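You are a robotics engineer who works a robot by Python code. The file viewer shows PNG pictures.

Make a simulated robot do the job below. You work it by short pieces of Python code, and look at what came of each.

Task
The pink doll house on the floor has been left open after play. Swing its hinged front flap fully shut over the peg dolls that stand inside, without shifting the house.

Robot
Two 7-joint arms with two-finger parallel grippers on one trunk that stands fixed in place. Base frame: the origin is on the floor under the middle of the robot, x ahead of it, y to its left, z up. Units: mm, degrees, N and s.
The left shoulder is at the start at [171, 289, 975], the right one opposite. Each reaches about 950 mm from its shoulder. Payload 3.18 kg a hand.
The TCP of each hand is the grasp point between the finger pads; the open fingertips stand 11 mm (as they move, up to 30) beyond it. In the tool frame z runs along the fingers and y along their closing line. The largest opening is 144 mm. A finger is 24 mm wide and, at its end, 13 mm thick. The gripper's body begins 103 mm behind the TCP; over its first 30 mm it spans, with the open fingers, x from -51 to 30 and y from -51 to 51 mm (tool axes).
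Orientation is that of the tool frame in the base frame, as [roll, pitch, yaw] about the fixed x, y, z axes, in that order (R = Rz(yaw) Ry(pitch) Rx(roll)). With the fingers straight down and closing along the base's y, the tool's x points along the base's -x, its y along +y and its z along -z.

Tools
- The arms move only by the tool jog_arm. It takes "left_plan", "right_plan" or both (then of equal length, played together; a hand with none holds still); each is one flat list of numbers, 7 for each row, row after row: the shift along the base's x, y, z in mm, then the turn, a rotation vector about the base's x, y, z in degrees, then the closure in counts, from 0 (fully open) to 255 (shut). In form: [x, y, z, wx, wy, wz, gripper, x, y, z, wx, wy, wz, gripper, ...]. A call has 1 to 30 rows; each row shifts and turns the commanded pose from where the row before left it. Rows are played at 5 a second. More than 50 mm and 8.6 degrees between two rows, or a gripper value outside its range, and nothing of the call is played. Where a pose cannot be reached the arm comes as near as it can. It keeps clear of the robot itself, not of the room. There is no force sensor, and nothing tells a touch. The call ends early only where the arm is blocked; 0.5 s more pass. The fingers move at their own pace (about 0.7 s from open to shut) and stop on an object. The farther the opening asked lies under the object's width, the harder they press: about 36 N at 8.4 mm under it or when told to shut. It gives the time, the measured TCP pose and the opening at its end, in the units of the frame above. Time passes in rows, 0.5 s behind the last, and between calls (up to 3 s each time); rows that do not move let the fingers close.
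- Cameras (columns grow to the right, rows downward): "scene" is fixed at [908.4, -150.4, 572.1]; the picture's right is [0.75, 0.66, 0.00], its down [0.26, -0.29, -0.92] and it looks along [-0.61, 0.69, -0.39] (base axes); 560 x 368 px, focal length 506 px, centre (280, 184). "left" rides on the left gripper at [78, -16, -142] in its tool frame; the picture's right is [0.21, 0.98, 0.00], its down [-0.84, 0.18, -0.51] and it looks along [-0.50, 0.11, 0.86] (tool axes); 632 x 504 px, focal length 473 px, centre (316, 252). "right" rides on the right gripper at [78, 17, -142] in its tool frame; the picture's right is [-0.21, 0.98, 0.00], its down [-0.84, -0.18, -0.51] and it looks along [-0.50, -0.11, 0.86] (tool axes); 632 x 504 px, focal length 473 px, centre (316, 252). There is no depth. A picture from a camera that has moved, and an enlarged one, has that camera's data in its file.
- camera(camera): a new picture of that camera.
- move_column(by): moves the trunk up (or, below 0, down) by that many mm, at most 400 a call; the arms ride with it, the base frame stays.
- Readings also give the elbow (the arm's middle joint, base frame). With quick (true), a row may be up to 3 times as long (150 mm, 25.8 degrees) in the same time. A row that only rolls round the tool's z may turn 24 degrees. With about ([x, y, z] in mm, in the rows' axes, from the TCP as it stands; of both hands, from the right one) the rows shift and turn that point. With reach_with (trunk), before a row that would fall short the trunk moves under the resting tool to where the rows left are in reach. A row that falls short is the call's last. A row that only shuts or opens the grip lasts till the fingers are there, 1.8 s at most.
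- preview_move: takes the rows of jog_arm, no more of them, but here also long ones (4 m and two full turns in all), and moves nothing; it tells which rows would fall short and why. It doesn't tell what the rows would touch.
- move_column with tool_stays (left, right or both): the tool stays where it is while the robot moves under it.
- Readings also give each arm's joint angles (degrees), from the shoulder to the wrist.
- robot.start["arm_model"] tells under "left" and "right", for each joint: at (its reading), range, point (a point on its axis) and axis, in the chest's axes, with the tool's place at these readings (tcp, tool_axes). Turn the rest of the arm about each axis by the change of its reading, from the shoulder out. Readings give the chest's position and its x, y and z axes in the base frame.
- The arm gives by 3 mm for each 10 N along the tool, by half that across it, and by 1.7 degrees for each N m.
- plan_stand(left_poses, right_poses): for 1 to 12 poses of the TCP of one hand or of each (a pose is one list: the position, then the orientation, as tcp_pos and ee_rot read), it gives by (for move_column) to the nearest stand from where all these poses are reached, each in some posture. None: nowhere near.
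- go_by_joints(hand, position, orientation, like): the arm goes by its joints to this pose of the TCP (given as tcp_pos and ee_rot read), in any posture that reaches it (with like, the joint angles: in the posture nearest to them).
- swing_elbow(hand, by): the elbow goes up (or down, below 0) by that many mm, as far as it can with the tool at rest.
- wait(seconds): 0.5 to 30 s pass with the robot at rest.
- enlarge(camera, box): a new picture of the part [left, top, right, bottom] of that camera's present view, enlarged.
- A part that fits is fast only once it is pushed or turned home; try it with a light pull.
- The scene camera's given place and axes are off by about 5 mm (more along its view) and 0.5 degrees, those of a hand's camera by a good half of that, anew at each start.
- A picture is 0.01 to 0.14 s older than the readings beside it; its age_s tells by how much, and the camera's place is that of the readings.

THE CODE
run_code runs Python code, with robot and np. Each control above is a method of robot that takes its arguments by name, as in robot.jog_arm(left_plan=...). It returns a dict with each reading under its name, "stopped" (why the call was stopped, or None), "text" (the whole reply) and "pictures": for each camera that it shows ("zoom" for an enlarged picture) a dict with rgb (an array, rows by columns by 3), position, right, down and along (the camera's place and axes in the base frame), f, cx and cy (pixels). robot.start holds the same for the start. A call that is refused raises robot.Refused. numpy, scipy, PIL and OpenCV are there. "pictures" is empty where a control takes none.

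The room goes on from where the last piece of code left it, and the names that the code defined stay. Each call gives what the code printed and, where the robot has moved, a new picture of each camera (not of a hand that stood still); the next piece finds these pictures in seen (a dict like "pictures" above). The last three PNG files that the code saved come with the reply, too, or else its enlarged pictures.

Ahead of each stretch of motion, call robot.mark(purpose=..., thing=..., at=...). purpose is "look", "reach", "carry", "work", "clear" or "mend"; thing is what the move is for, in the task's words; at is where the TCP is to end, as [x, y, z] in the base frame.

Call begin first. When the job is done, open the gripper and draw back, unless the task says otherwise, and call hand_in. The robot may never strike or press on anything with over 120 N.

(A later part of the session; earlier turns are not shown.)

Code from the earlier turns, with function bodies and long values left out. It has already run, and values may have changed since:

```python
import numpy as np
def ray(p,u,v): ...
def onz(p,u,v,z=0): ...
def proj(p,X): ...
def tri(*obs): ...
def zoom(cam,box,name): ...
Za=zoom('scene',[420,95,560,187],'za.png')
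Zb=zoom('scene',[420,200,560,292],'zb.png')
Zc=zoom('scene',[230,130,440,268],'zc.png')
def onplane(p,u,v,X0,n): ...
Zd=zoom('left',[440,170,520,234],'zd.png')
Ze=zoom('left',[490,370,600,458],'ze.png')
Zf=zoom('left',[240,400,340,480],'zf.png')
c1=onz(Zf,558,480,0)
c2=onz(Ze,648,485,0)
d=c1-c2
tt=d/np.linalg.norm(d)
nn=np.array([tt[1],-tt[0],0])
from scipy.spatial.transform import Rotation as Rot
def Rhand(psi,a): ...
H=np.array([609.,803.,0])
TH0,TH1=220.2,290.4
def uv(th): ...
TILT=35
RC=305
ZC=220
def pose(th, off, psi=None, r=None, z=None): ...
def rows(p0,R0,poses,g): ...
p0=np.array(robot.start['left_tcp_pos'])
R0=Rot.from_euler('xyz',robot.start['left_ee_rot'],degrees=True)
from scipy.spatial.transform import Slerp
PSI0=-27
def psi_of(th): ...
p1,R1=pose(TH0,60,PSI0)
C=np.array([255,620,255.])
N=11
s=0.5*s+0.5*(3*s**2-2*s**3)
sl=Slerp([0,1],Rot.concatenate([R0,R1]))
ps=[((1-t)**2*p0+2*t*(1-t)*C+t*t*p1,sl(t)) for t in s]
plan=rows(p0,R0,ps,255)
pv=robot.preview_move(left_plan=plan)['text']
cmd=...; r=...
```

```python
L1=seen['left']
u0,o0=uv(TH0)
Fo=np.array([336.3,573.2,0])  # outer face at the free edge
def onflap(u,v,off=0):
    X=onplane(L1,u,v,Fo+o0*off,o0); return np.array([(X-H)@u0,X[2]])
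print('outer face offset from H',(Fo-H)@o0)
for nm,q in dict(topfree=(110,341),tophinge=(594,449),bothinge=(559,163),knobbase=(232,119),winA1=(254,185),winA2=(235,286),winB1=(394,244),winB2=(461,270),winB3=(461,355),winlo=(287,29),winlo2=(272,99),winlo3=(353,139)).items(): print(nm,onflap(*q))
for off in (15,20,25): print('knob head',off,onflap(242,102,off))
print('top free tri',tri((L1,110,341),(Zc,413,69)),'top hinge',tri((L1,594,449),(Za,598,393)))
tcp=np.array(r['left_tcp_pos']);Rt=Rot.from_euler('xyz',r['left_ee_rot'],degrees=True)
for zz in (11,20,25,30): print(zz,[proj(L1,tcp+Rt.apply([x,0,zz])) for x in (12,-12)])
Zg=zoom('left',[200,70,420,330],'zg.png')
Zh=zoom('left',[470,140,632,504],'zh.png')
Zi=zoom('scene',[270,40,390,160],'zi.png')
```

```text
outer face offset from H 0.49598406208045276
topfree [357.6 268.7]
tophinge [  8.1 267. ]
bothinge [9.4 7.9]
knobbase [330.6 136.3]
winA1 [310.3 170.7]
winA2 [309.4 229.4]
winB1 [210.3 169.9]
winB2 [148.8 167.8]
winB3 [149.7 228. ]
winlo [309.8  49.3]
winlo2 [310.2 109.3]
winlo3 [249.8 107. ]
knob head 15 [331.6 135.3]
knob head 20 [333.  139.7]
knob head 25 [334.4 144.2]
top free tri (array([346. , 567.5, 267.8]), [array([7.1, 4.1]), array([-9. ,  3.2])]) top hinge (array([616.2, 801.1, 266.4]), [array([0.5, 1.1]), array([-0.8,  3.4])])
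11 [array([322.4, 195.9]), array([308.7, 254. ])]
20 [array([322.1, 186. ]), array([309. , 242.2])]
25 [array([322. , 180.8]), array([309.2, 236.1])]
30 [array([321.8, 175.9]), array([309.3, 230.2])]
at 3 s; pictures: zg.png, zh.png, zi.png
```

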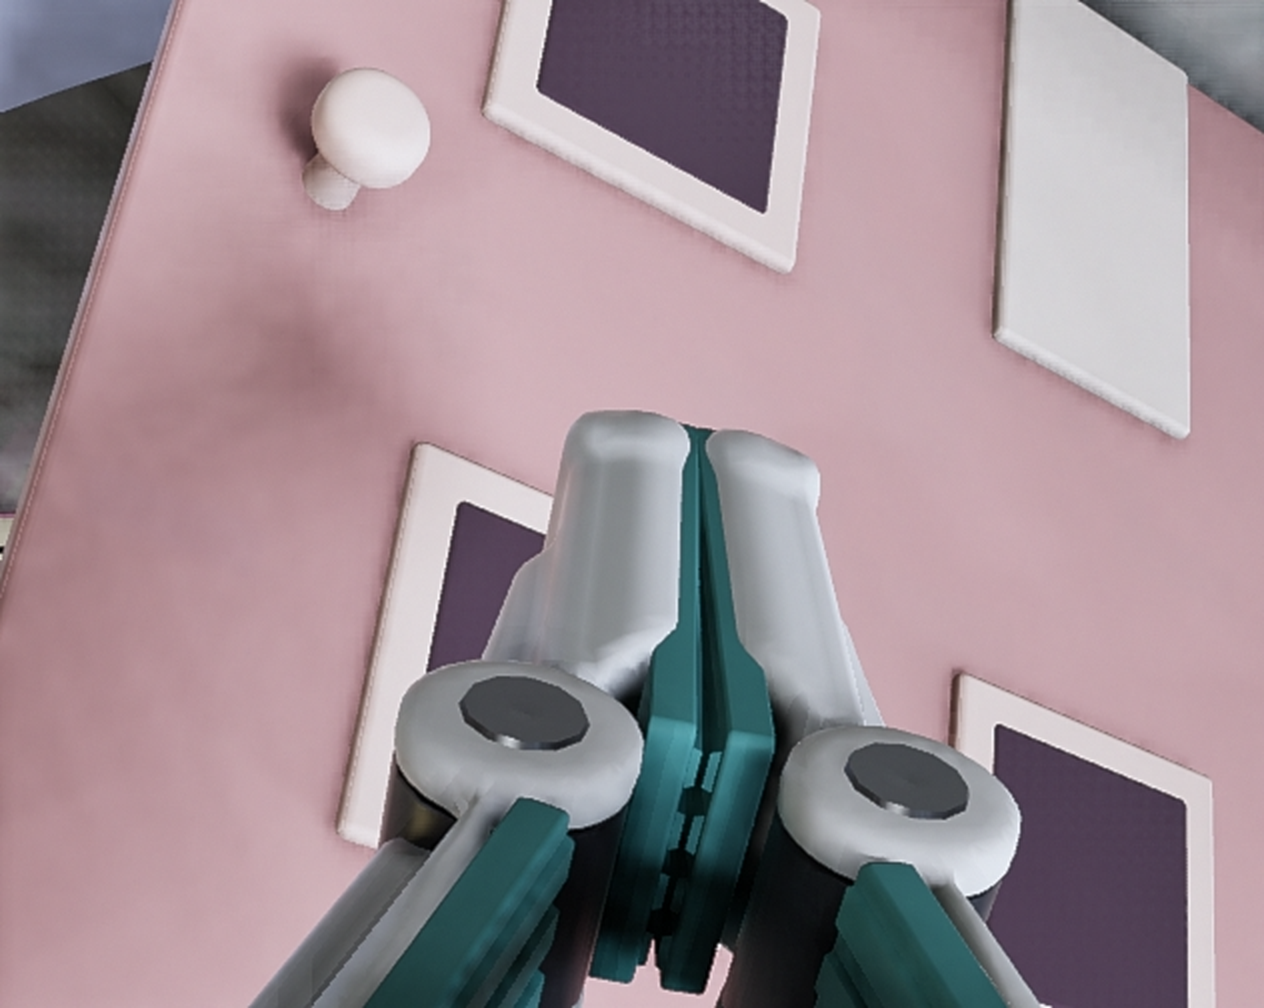

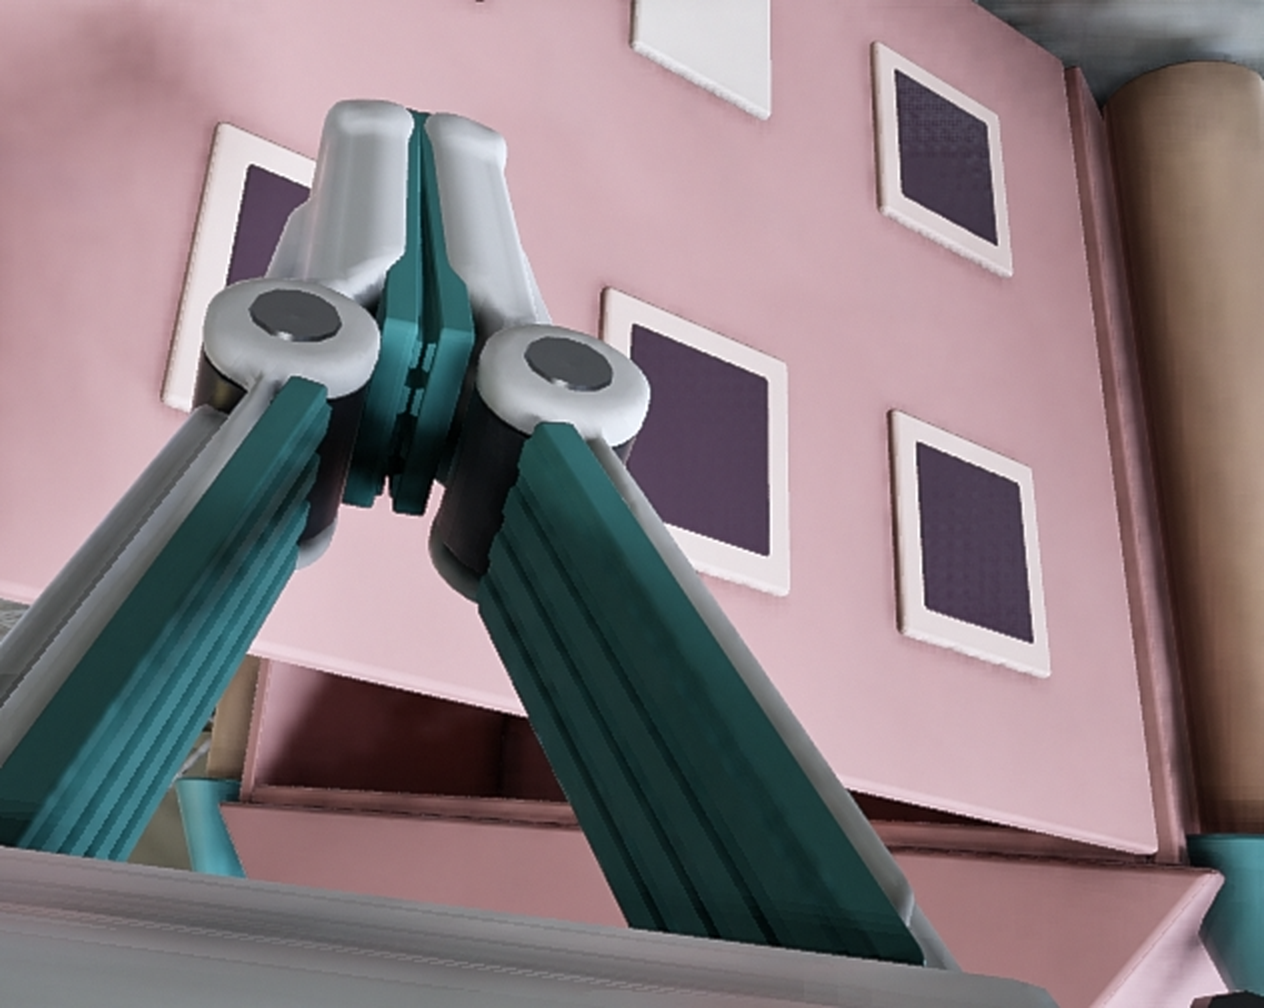

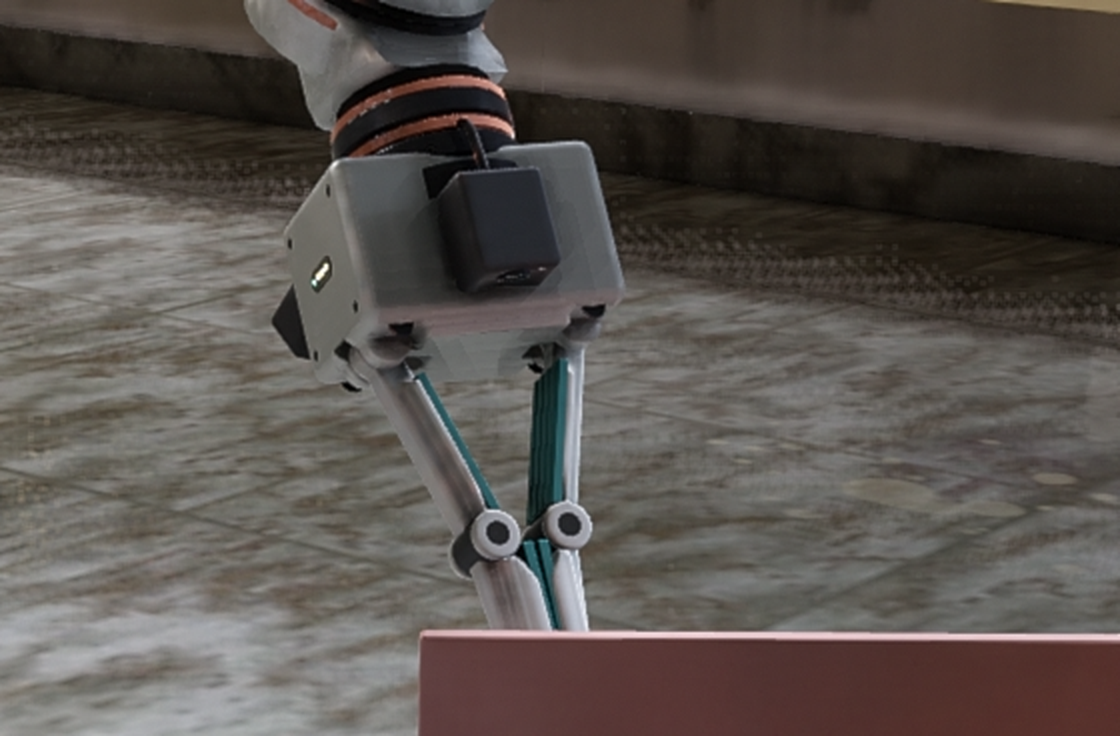

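```python
print('far outer corner',onz(Zh,1080,68,0),onz(Zh,1064,68,0))
ZC2=244; THE=286.0
arc=RC*np.radians(THE-TH0); app=58
v=np.array([7,11,12,11,9,8,10,12,14,16]+[17]*14+[16,14,12,10,7,4],float); v*= (arc+app)/v.sum()
ps=[]
for d in np.cumsum(v):
    if d<app:
        f=d/app; ps.append(pose(TH0,60-58*f,PSI0,z=220+(ZC2-220)*min(1,np.sin(min(1,f/0.85)*np.pi/2))))
    else:
        th=TH0+np.degrees((d-app)/RC); ps.append(pose(th,2,psi_of(th),z=ZC2))
plan=rows(*cmd,ps,255)
pv=robot.preview_move(left_plan=plan)['text']; print(pv, len(ps), ps[-1][0])
if 'every row' in pv:
    robot.mark(purpose='work',thing='front flap of the doll house',at=[float(x) for x in ps[-1][0].round(0)])
    r=robot.jog_arm(left_plan=plan); print(r['text']); cmd=ps[-1]
```

```text
far outer corner [616.1 805.8   0. ] [615.4 800.5   0. ]
every row is in reach 30 [666.4 501.5 260.1]
time: 9.4
left_tcp_pos: [665.8, 502.9, 260.0]
left_ee_rot: [-179.6, 34.9, -162.3]
left_width: 0.0
left_joint angles: [44.4, 9.6, 15.2, 56.6, 19.9, -37.2, 5.7]
left_elbow: [248.8, 356.2, 625.2]
right_tcp_pos: [411.3, 80.1, 374.9]
right_ee_rot: [-180.0, 0.0, -180.0]
right_width: 143.9
right_joint angles: [57.0, -2.9, -73.5, 84.2, 56.2, -113.6, 111.0]
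right_elbow: [306.6, -238.1, 639.3]
left joints allow a turn about the tool's z of: [330.0, -40.0]
trunk travel left (down, up): [-67.0, 303.0]
chest position: [155.5, 0.2, 986.3]
chest axes: [[0.8039, 0.0, -0.5947], [0.0, 1.0, 0.0], [0.5947, 0.0, 0.8039]]
at 9 s; pictures: scene, left
```

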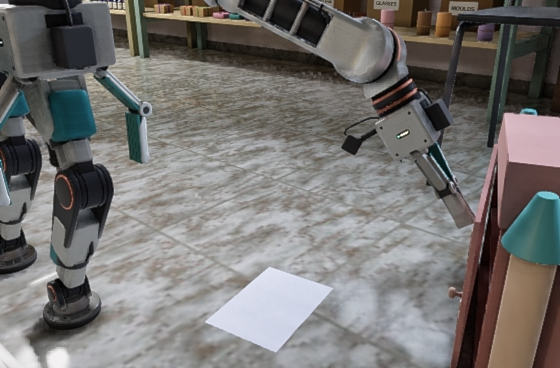

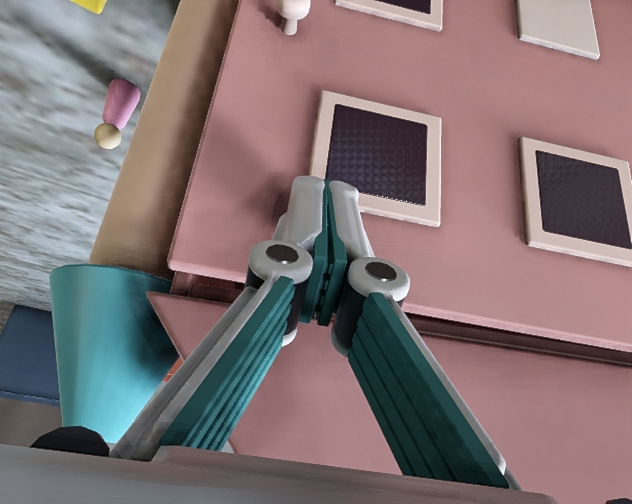

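```python
L2=seen['left']
Zj=zoom('scene',[420,200,560,292],'zj.png')
Zk=zoom('scene',[420,276,560,368],'zk.png')
Zl=zoom('left',[130,220,270,332],'zl.png')
```

```text
at 9 s; pictures: zj.png, zk.png, zl.png
```

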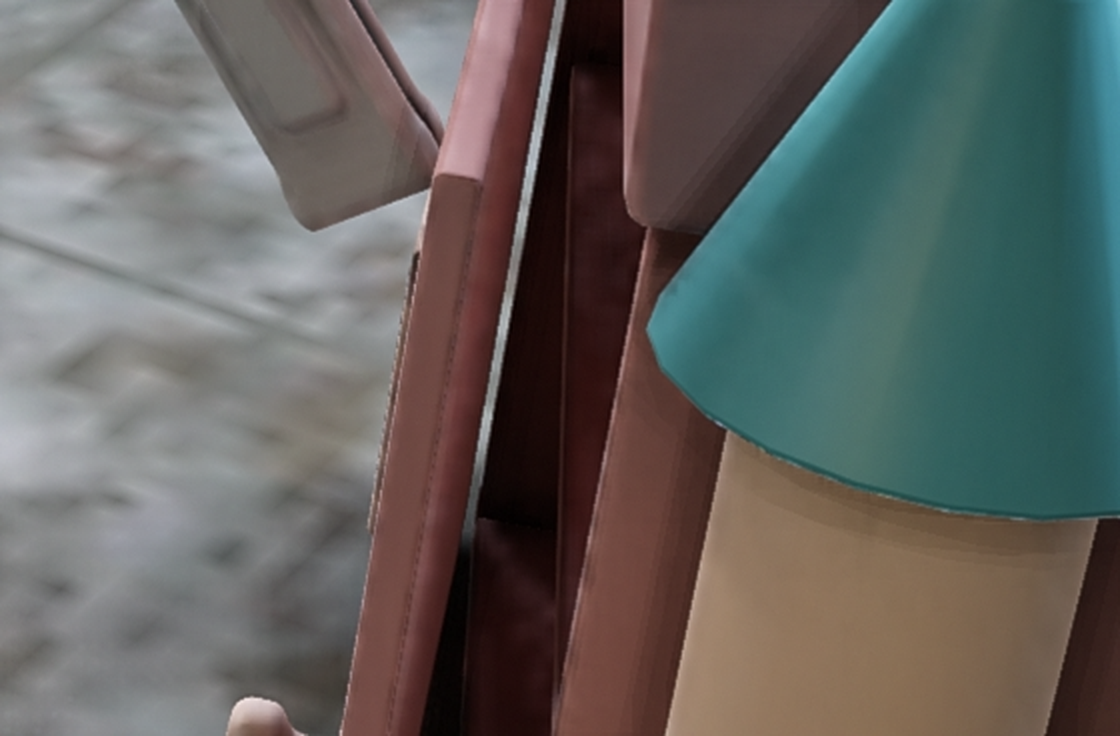

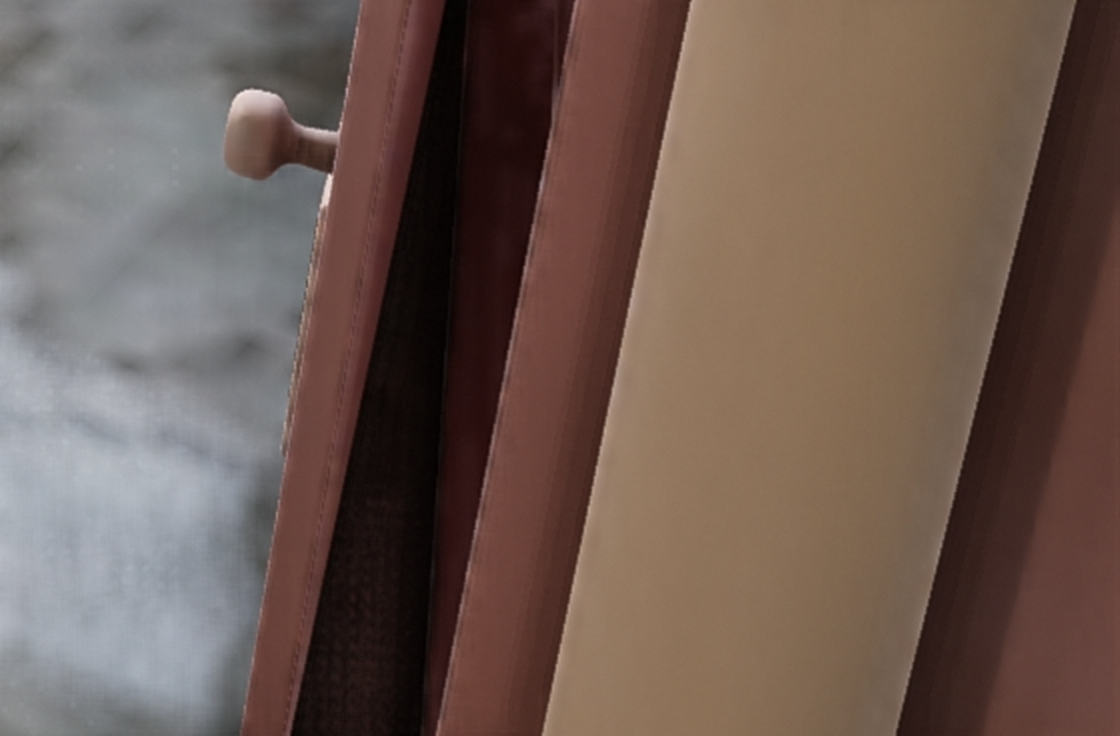

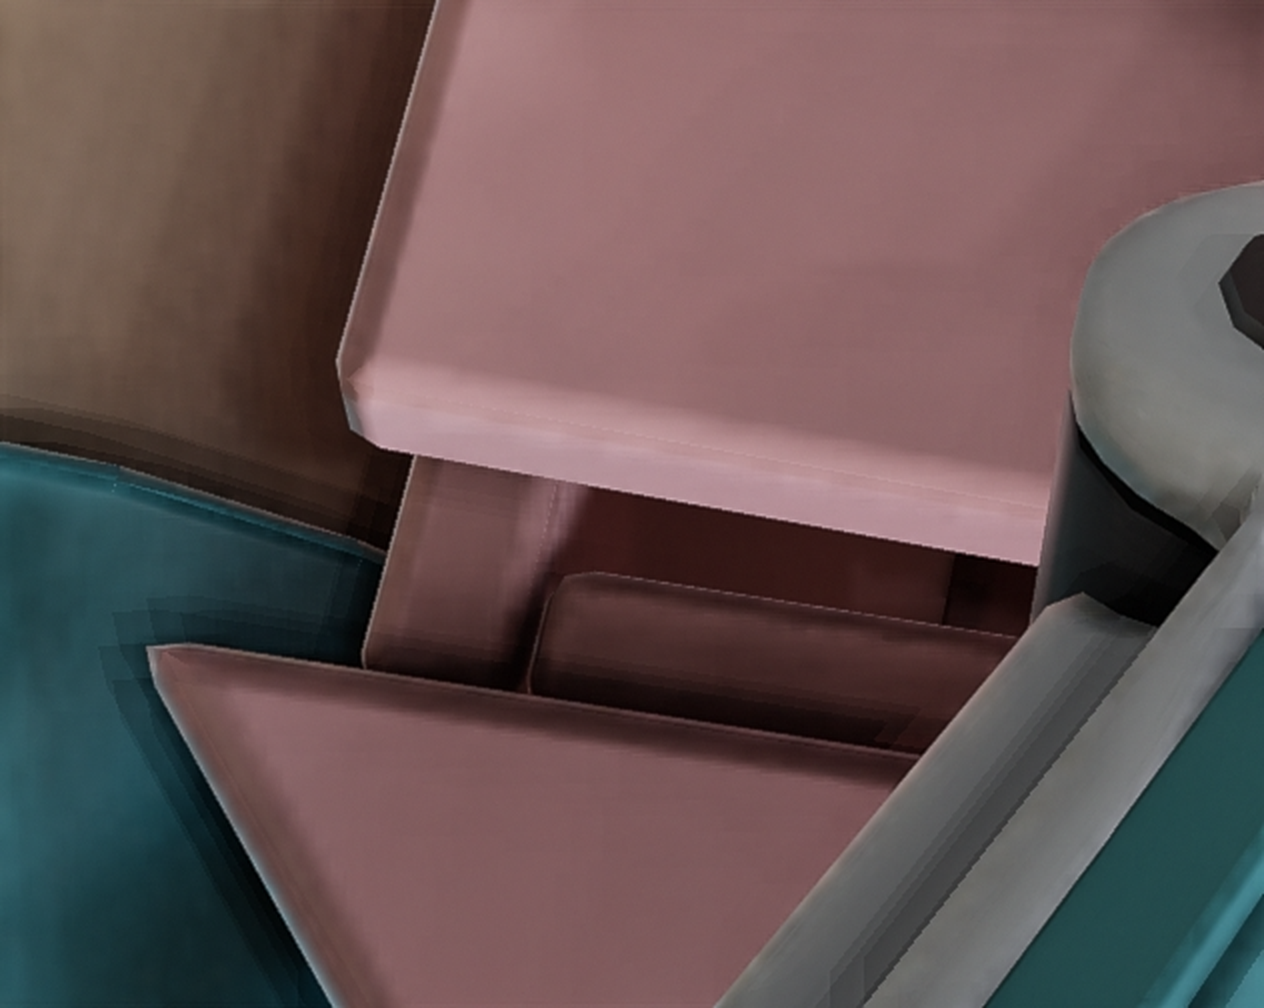

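```python
def out(Z,u,v,s=0):
    X=onplane(Z,u,v,c1+tt*s,tt); return round(float((X-c1)@nn),1),round(float(X[2]),1)
print('flap outer top',out(Zj,435,178),'inner top',out(Zj,483,181),'wall',out(Zj,646,230),out(Zj,556,734))
print('lower: outer',out(Zk,242,734),'inner',out(Zk,290,734),'wall',out(Zk,437,734))
print('roof',out(Zj,625,200,10))
a=tri((Zl,338,365),(Zj,435,178)); b=tri((Zl,363,662),(Zj,646,228)); print(a,b,(a[0]-b[0])@nn,(a[0]-b[0])@tt)
tcp=np.array(r['left_tcp_pos']);Rt=Rot.from_euler('xyz',r['left_ee_rot'],degrees=True)
tip=tcp+Rt.apply([-12,0,28]); print('tip',tip,(tip-c1)@nn,(tip-c1)@tt,proj(Zj,tip))
```

```text
flap outer top (29.5, 267.1) inner top (22.2, 267.9) wall (-3.1, 263.7) (-4.2, 166.9)
lower: outer (28.8, 22.7) inner (20.6, 25.4) wall (-4.0, 33.6)
roof (1.7, 273.2)
(array([711.6, 461.4, 265. ]), [array([ 8. , 33.1]), array([-4.8,  7.3])]) (array([743.9, 468.8, 265.9]), [array([-1.4, -7. ]), array([ 1.5, -2.1])]) 32.85813982658072 -4.349761503208741
tip [690.5 510.6 243.9] 32.62591982434148 -54.773309757124956 [404.  158.6]
at 9 s; pictures: none, as the robot has not moved
```

```python
ps=[]
for d in np.cumsum([4,5,4.5,3.5,2.2,1.3]):
    th=THE+np.degrees(d/RC); ps.append(pose(th,2,psi_of(th),z=ZC2))
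plan=rows(*cmd,ps,255)
robot.mark(purpose='work',thing='front flap of the doll house',at=[float(x) for x in ps[-1][0].round(0)])
r=robot.jog_arm(left_plan=plan); print(r['text']); cmd=ps[-1]; print(cmd[0])
Zm=zoom('scene',[420,200,560,292],'zm.png')
Zn=zoom('scene',[420,276,560,368],'zn.png')
Zo=zoom('left',[130,220,270,332],'zo.png')
```

```text
time: 10.9
left_tcp_pos: [684.2, 508.4, 259.9]
left_ee_rot: [179.9, 34.8, -160.3]
left_width: 0.0
left_joint angles: [48.8, 9.0, 16.6, 51.5, 15.1, -36.2, 8.5]
left_elbow: [275.4, 354.0, 631.6]
right_tcp_pos: [411.2, 80.0, 375.0]
right_ee_rot: [-180.0, 0.0, -180.0]
right_width: 143.9
right_joint angles: [57.0, -2.9, -73.5, 84.2, 56.2, -113.6, 111.0]
right_elbow: [306.6, -238.1, 639.3]
left joints allow a turn about the tool's z of: [330.0, -40.0]
trunk travel left (down, up): [-67.0, 303.0]
chest position: [155.4, 0.2, 986.3]
chest axes: [[0.8039, 0.0, -0.5948], [0.0, 1.0, 0.0001], [0.5948, 0.0, 0.8039]]
[686.4 506.6 260.1]
at 11 s; pictures: scene, left, zm.png, zn.png, zo.png
```

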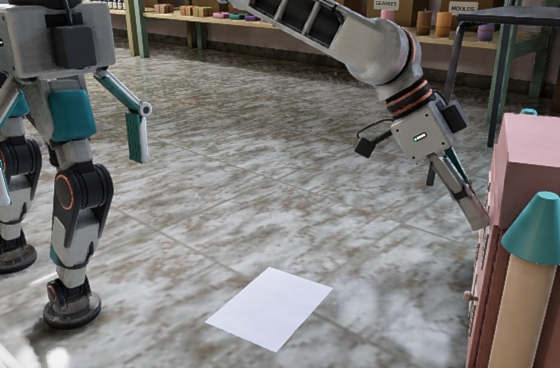

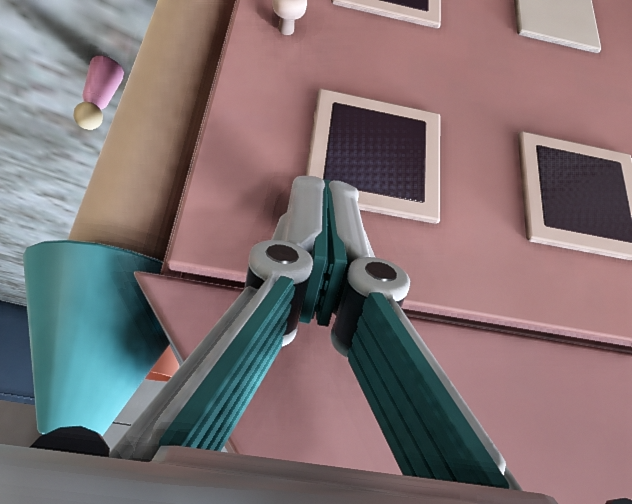

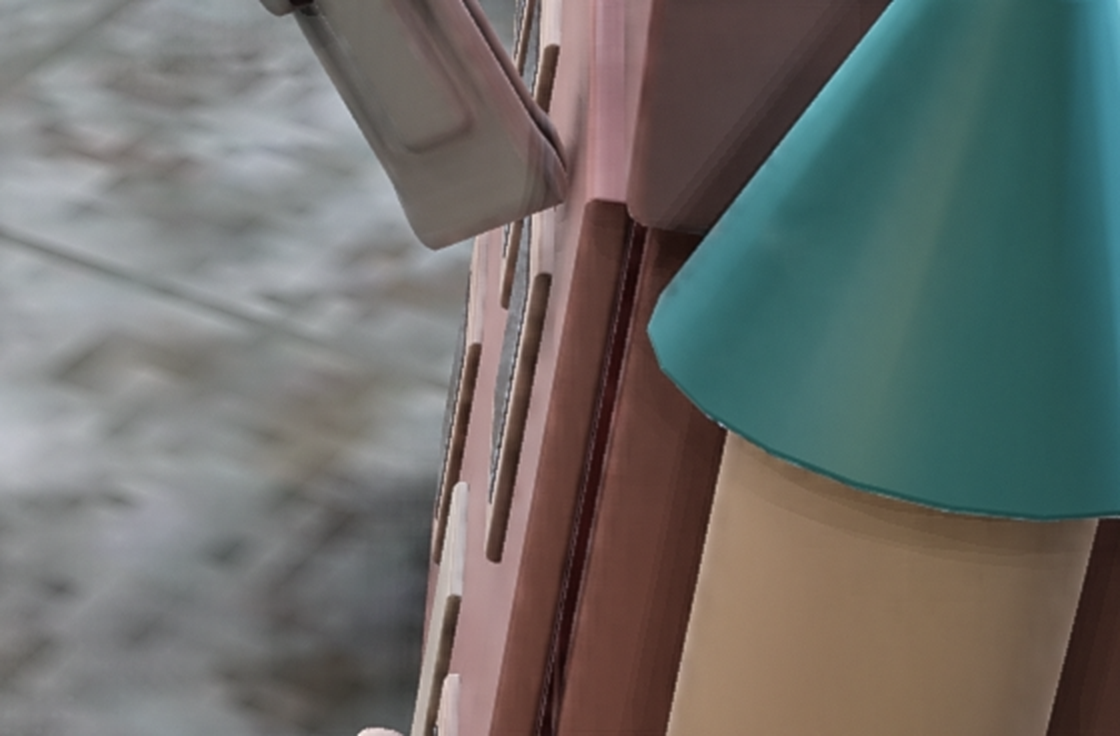

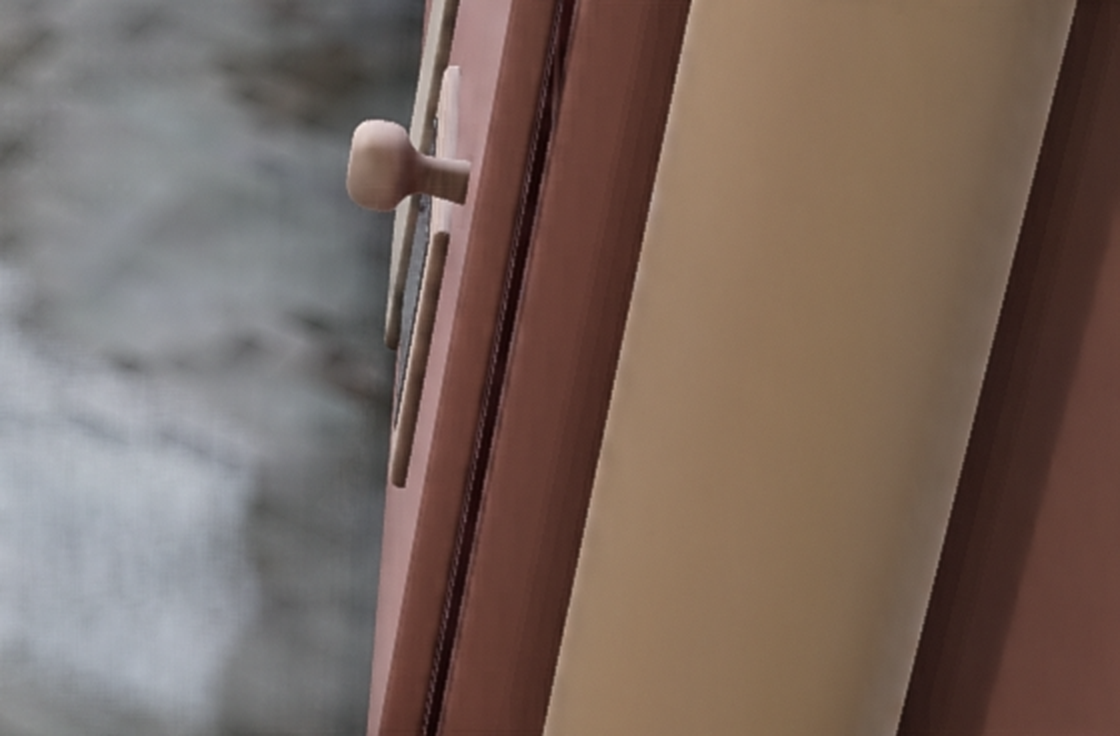

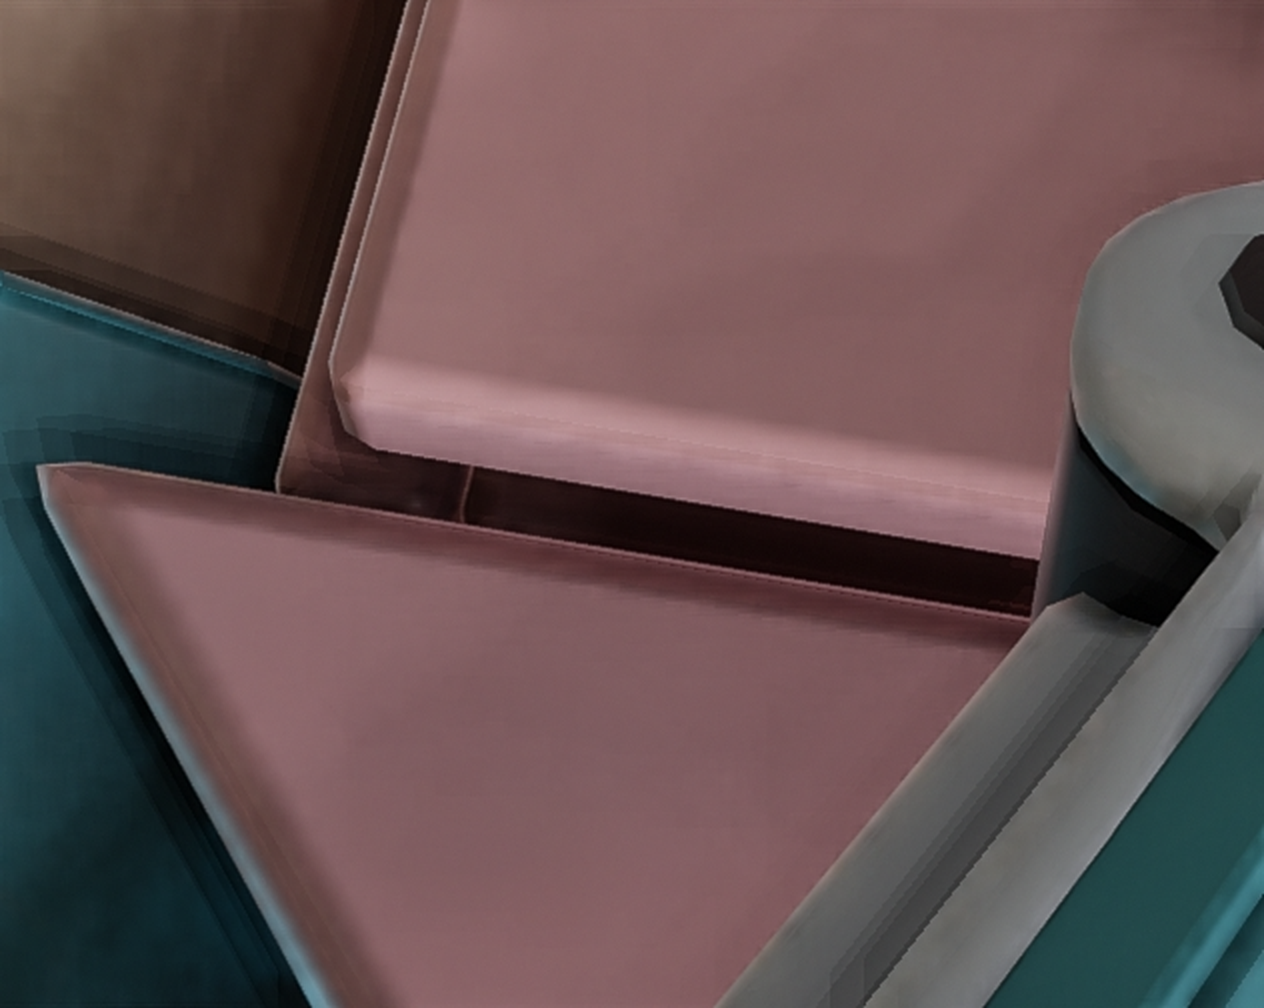

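```python
import cv2
def g(Z): return cv2.cvtColor(Z['rgb'],cv2.COLOR_RGB2GRAY).astype(np.float32)
def shift(A,B,box):
    x0,y0,x1,y1=box; a=cv2.GaussianBlur(g(A),(0,0),1.0); b=cv2.GaussianBlur(g(B),(0,0),1.0)
    W=np.array([[1,0,x0],[0,1,y0]],np.float32)
    cc,W=cv2.findTransformECC(a[y0:y1,x0:x1],b,W,cv2.MOTION_TRANSLATION,(3,200,1e-6),None,1)
    return round(cc,3),round(float(W[0,2]-x0),2),round(float(W[1,2]-y0),2)
print('cone b->j',shift(Zb,Zj,(335,20,550,280)),'b->m',shift(Zb,Zm,(335,20,550,280)), 'mm/px',700/2022)
print('outer',out(Zm,586,202),'inner',out(Zm,633,222),'wall',out(Zm,647,230))
print('low outer',out(Zn,379,734),'inner',out(Zn,424,734),'wall',out(Zn,438,734))
Zp=zoom('scene',[450,110,560,182],'zp.png')
Zq=zoom('left',[380,270,632,400],'zq.png')
L3=seen['left']
```

```text
cone b->j (0.953, 0.07, -0.25) b->m (0.945, 0.29, -0.25) mm/px 0.34619188921859545
outer (6.4, 267.0) inner (-1.0, 264.8) wall (-3.2, 263.7)
low outer (5.6, 30.4) inner (-1.9, 32.9) wall (-4.2, 33.6)
at 11 s; pictures: zp.png, zq.png
```

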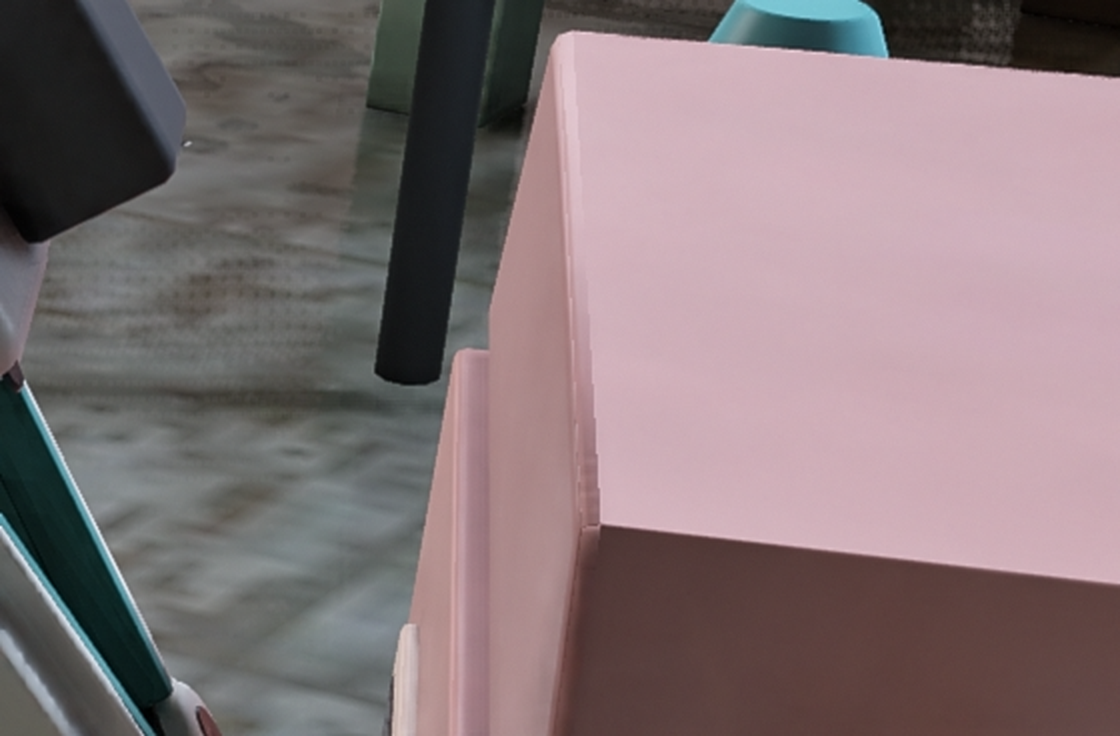

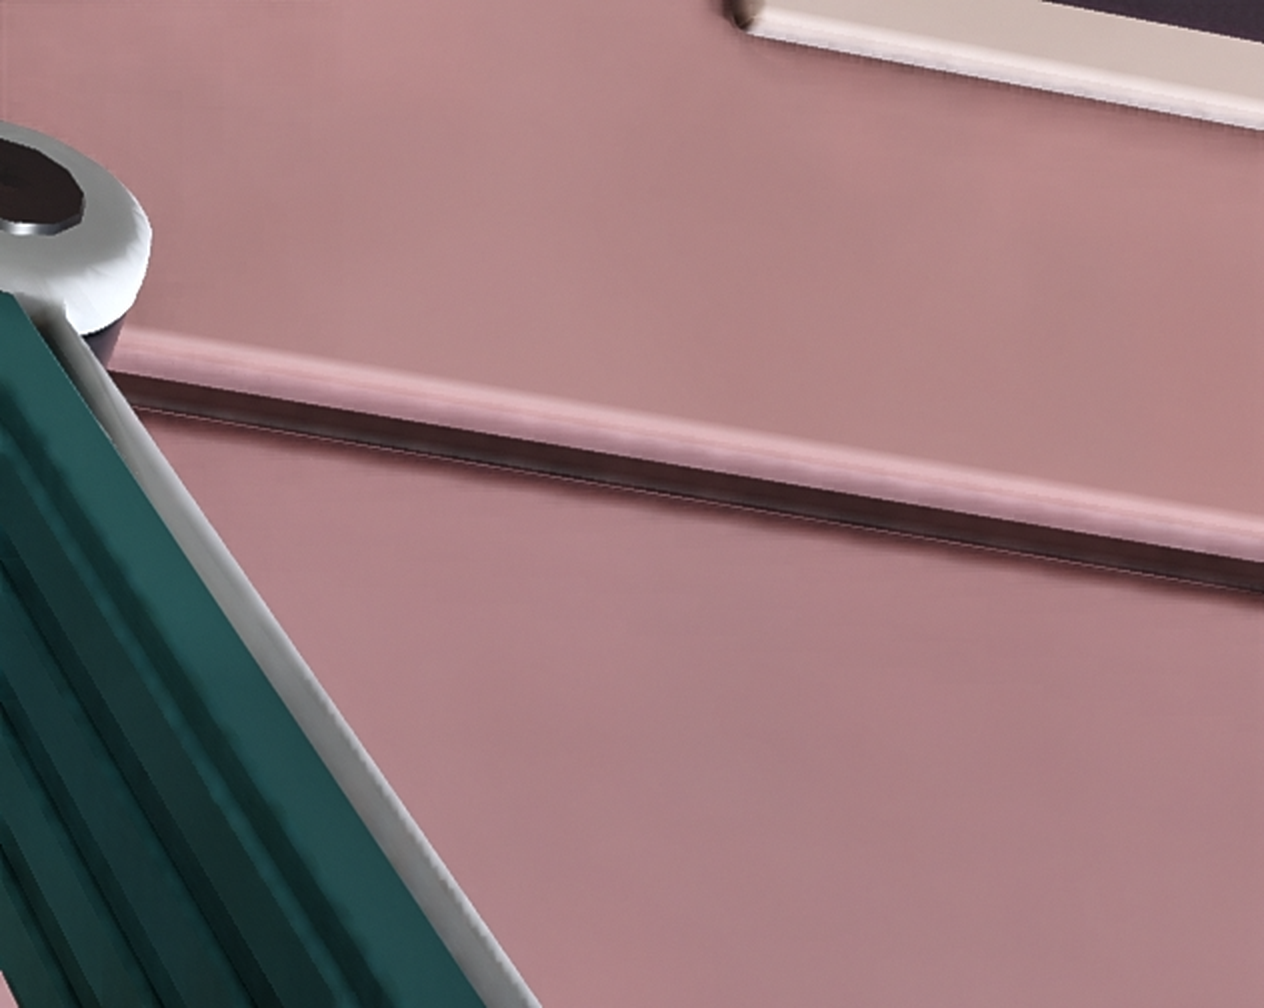

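```python
W=360
print('far: flap outer',out(Zp,452,358,-W+8),'roof',out(Zp,490,312,-W-10),'wall',out(Za,622,515,-W+8),out(Zb,566,2,-W+8))
print('near: flap outer',out(Zm,586,202,-2),'roof',out(Zm,625,190,10),'wall',out(Zm,647,230))
```

```text
far: flap outer (1.5, 265.7) roof (-4.7, 269.9) wall (-8.7, 238.2) (-9.3, 152.5)
near: flap outer (6.3, 266.1) roof (2.0, 274.9) wall (-3.2, 263.7)
at 11 s; pictures: none, as the robot has not moved
```

```python
p,R=cmd
back=np.array([6,16,26,30,28,20,10.]); up=np.array([0,4,10,15,16,12,6.])
ps=[(p+nn*b+np.array([0,0,u]),R) for b,u in zip(np.cumsum(back),np.cumsum(up))]
plan=rows(p,R,ps,[255,255,170,85,0,0,0])
pv=robot.preview_move(left_plan=plan)['text']; print(pv)
if 'every row' in pv:
    robot.mark(purpose='clear',thing='front flap of the doll house',at=[float(x) for x in ps[-1][0].round(0)])
    r=robot.jog_arm(left_plan=plan); print(r['text']); cmd=ps[-1]
    Zr=zoom('scene',[420,200,560,292],'zr.png')
    Zs=zoom('scene',[420,276,560,368],'zs.png')
    print('house',shift(Zb,Zr,(335,20,550,280)),'flap vs pressed',shift(Zn,Zs,(165,40,280,250)))
```

```text
every row is in reach
time: 12.7
left_tcp_pos: [559.3, 462.7, 321.3]
left_ee_rot: [179.9, 35.2, -160.2]
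left_width: 143.7
left_joint angles: [24.1, -1.3, 21.1, 92.8, 18.5, -53.1, 11.8]
left_elbow: [122.0, 292.0, 611.3]
right_tcp_pos: [411.3, 80.1, 375.0]
right_ee_rot: [-180.0, 0.0, -180.0]
right_width: 144.1
right_joint angles: [57.0, -2.9, -73.5, 84.3, 56.2, -113.8, 111.1]
right_elbow: [304.9, -236.1, 636.5]
left joints allow a turn about the tool's z of: [330.0, 0.0]
trunk travel left (down, up): [-67.0, 303.0]
chest position: [155.8, 0.2, 985.9]
chest axes: [[0.803, 0.0, -0.596], [0.0, 1.0, 0.0], [0.596, 0.0, 0.803]]
house (0.992, 0.42, -0.14) flap vs pressed (0.998, 0.01, 0.02)
at 13 s; pictures: scene, left, zr.png, zs.png
```

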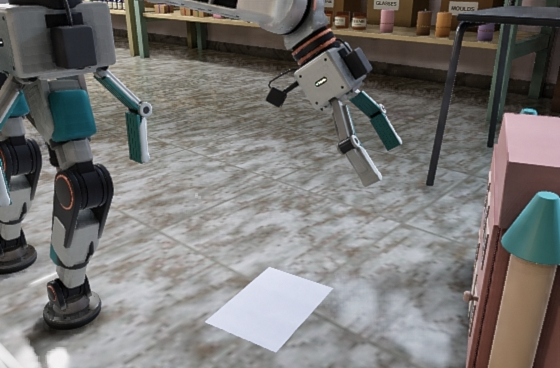

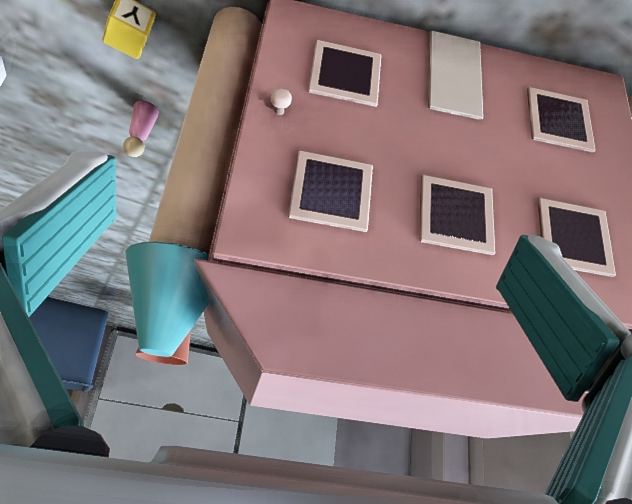

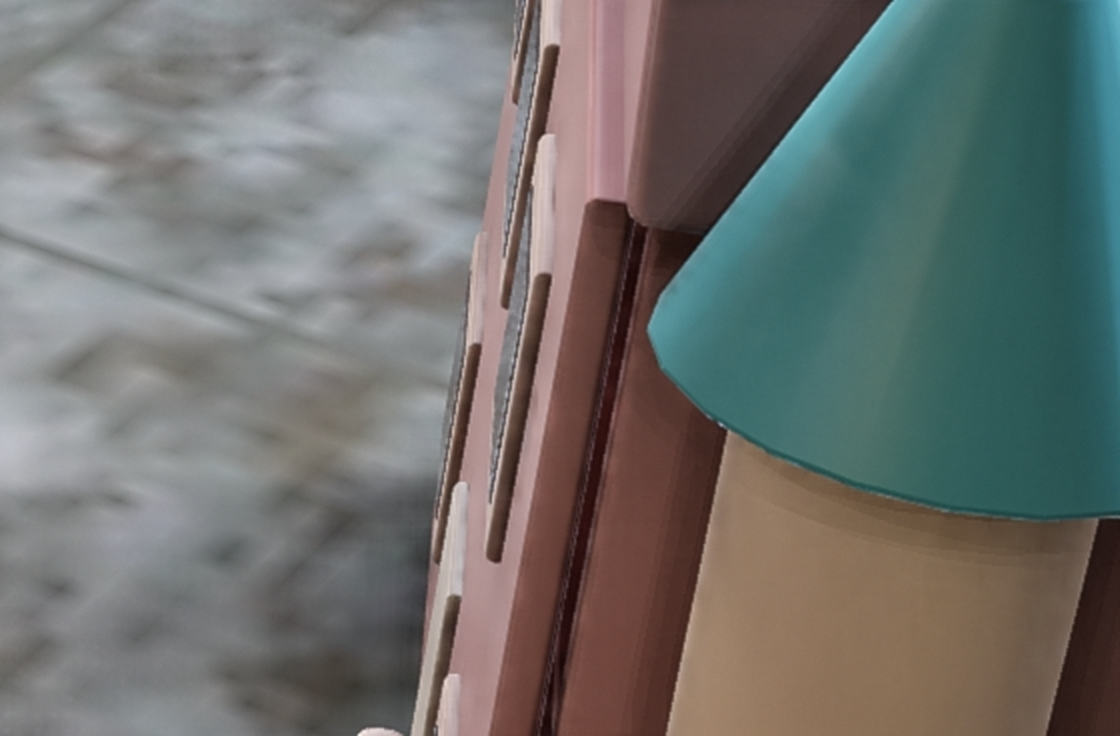

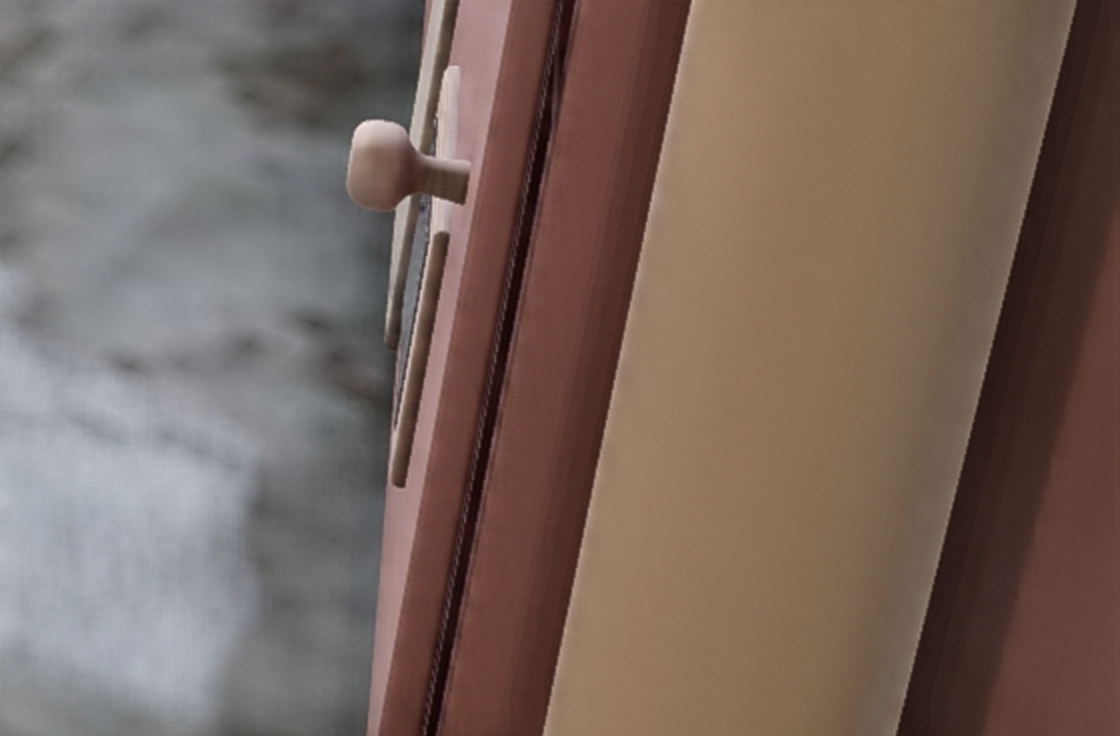

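Request:
hand_in()

```text
Handed in.
```

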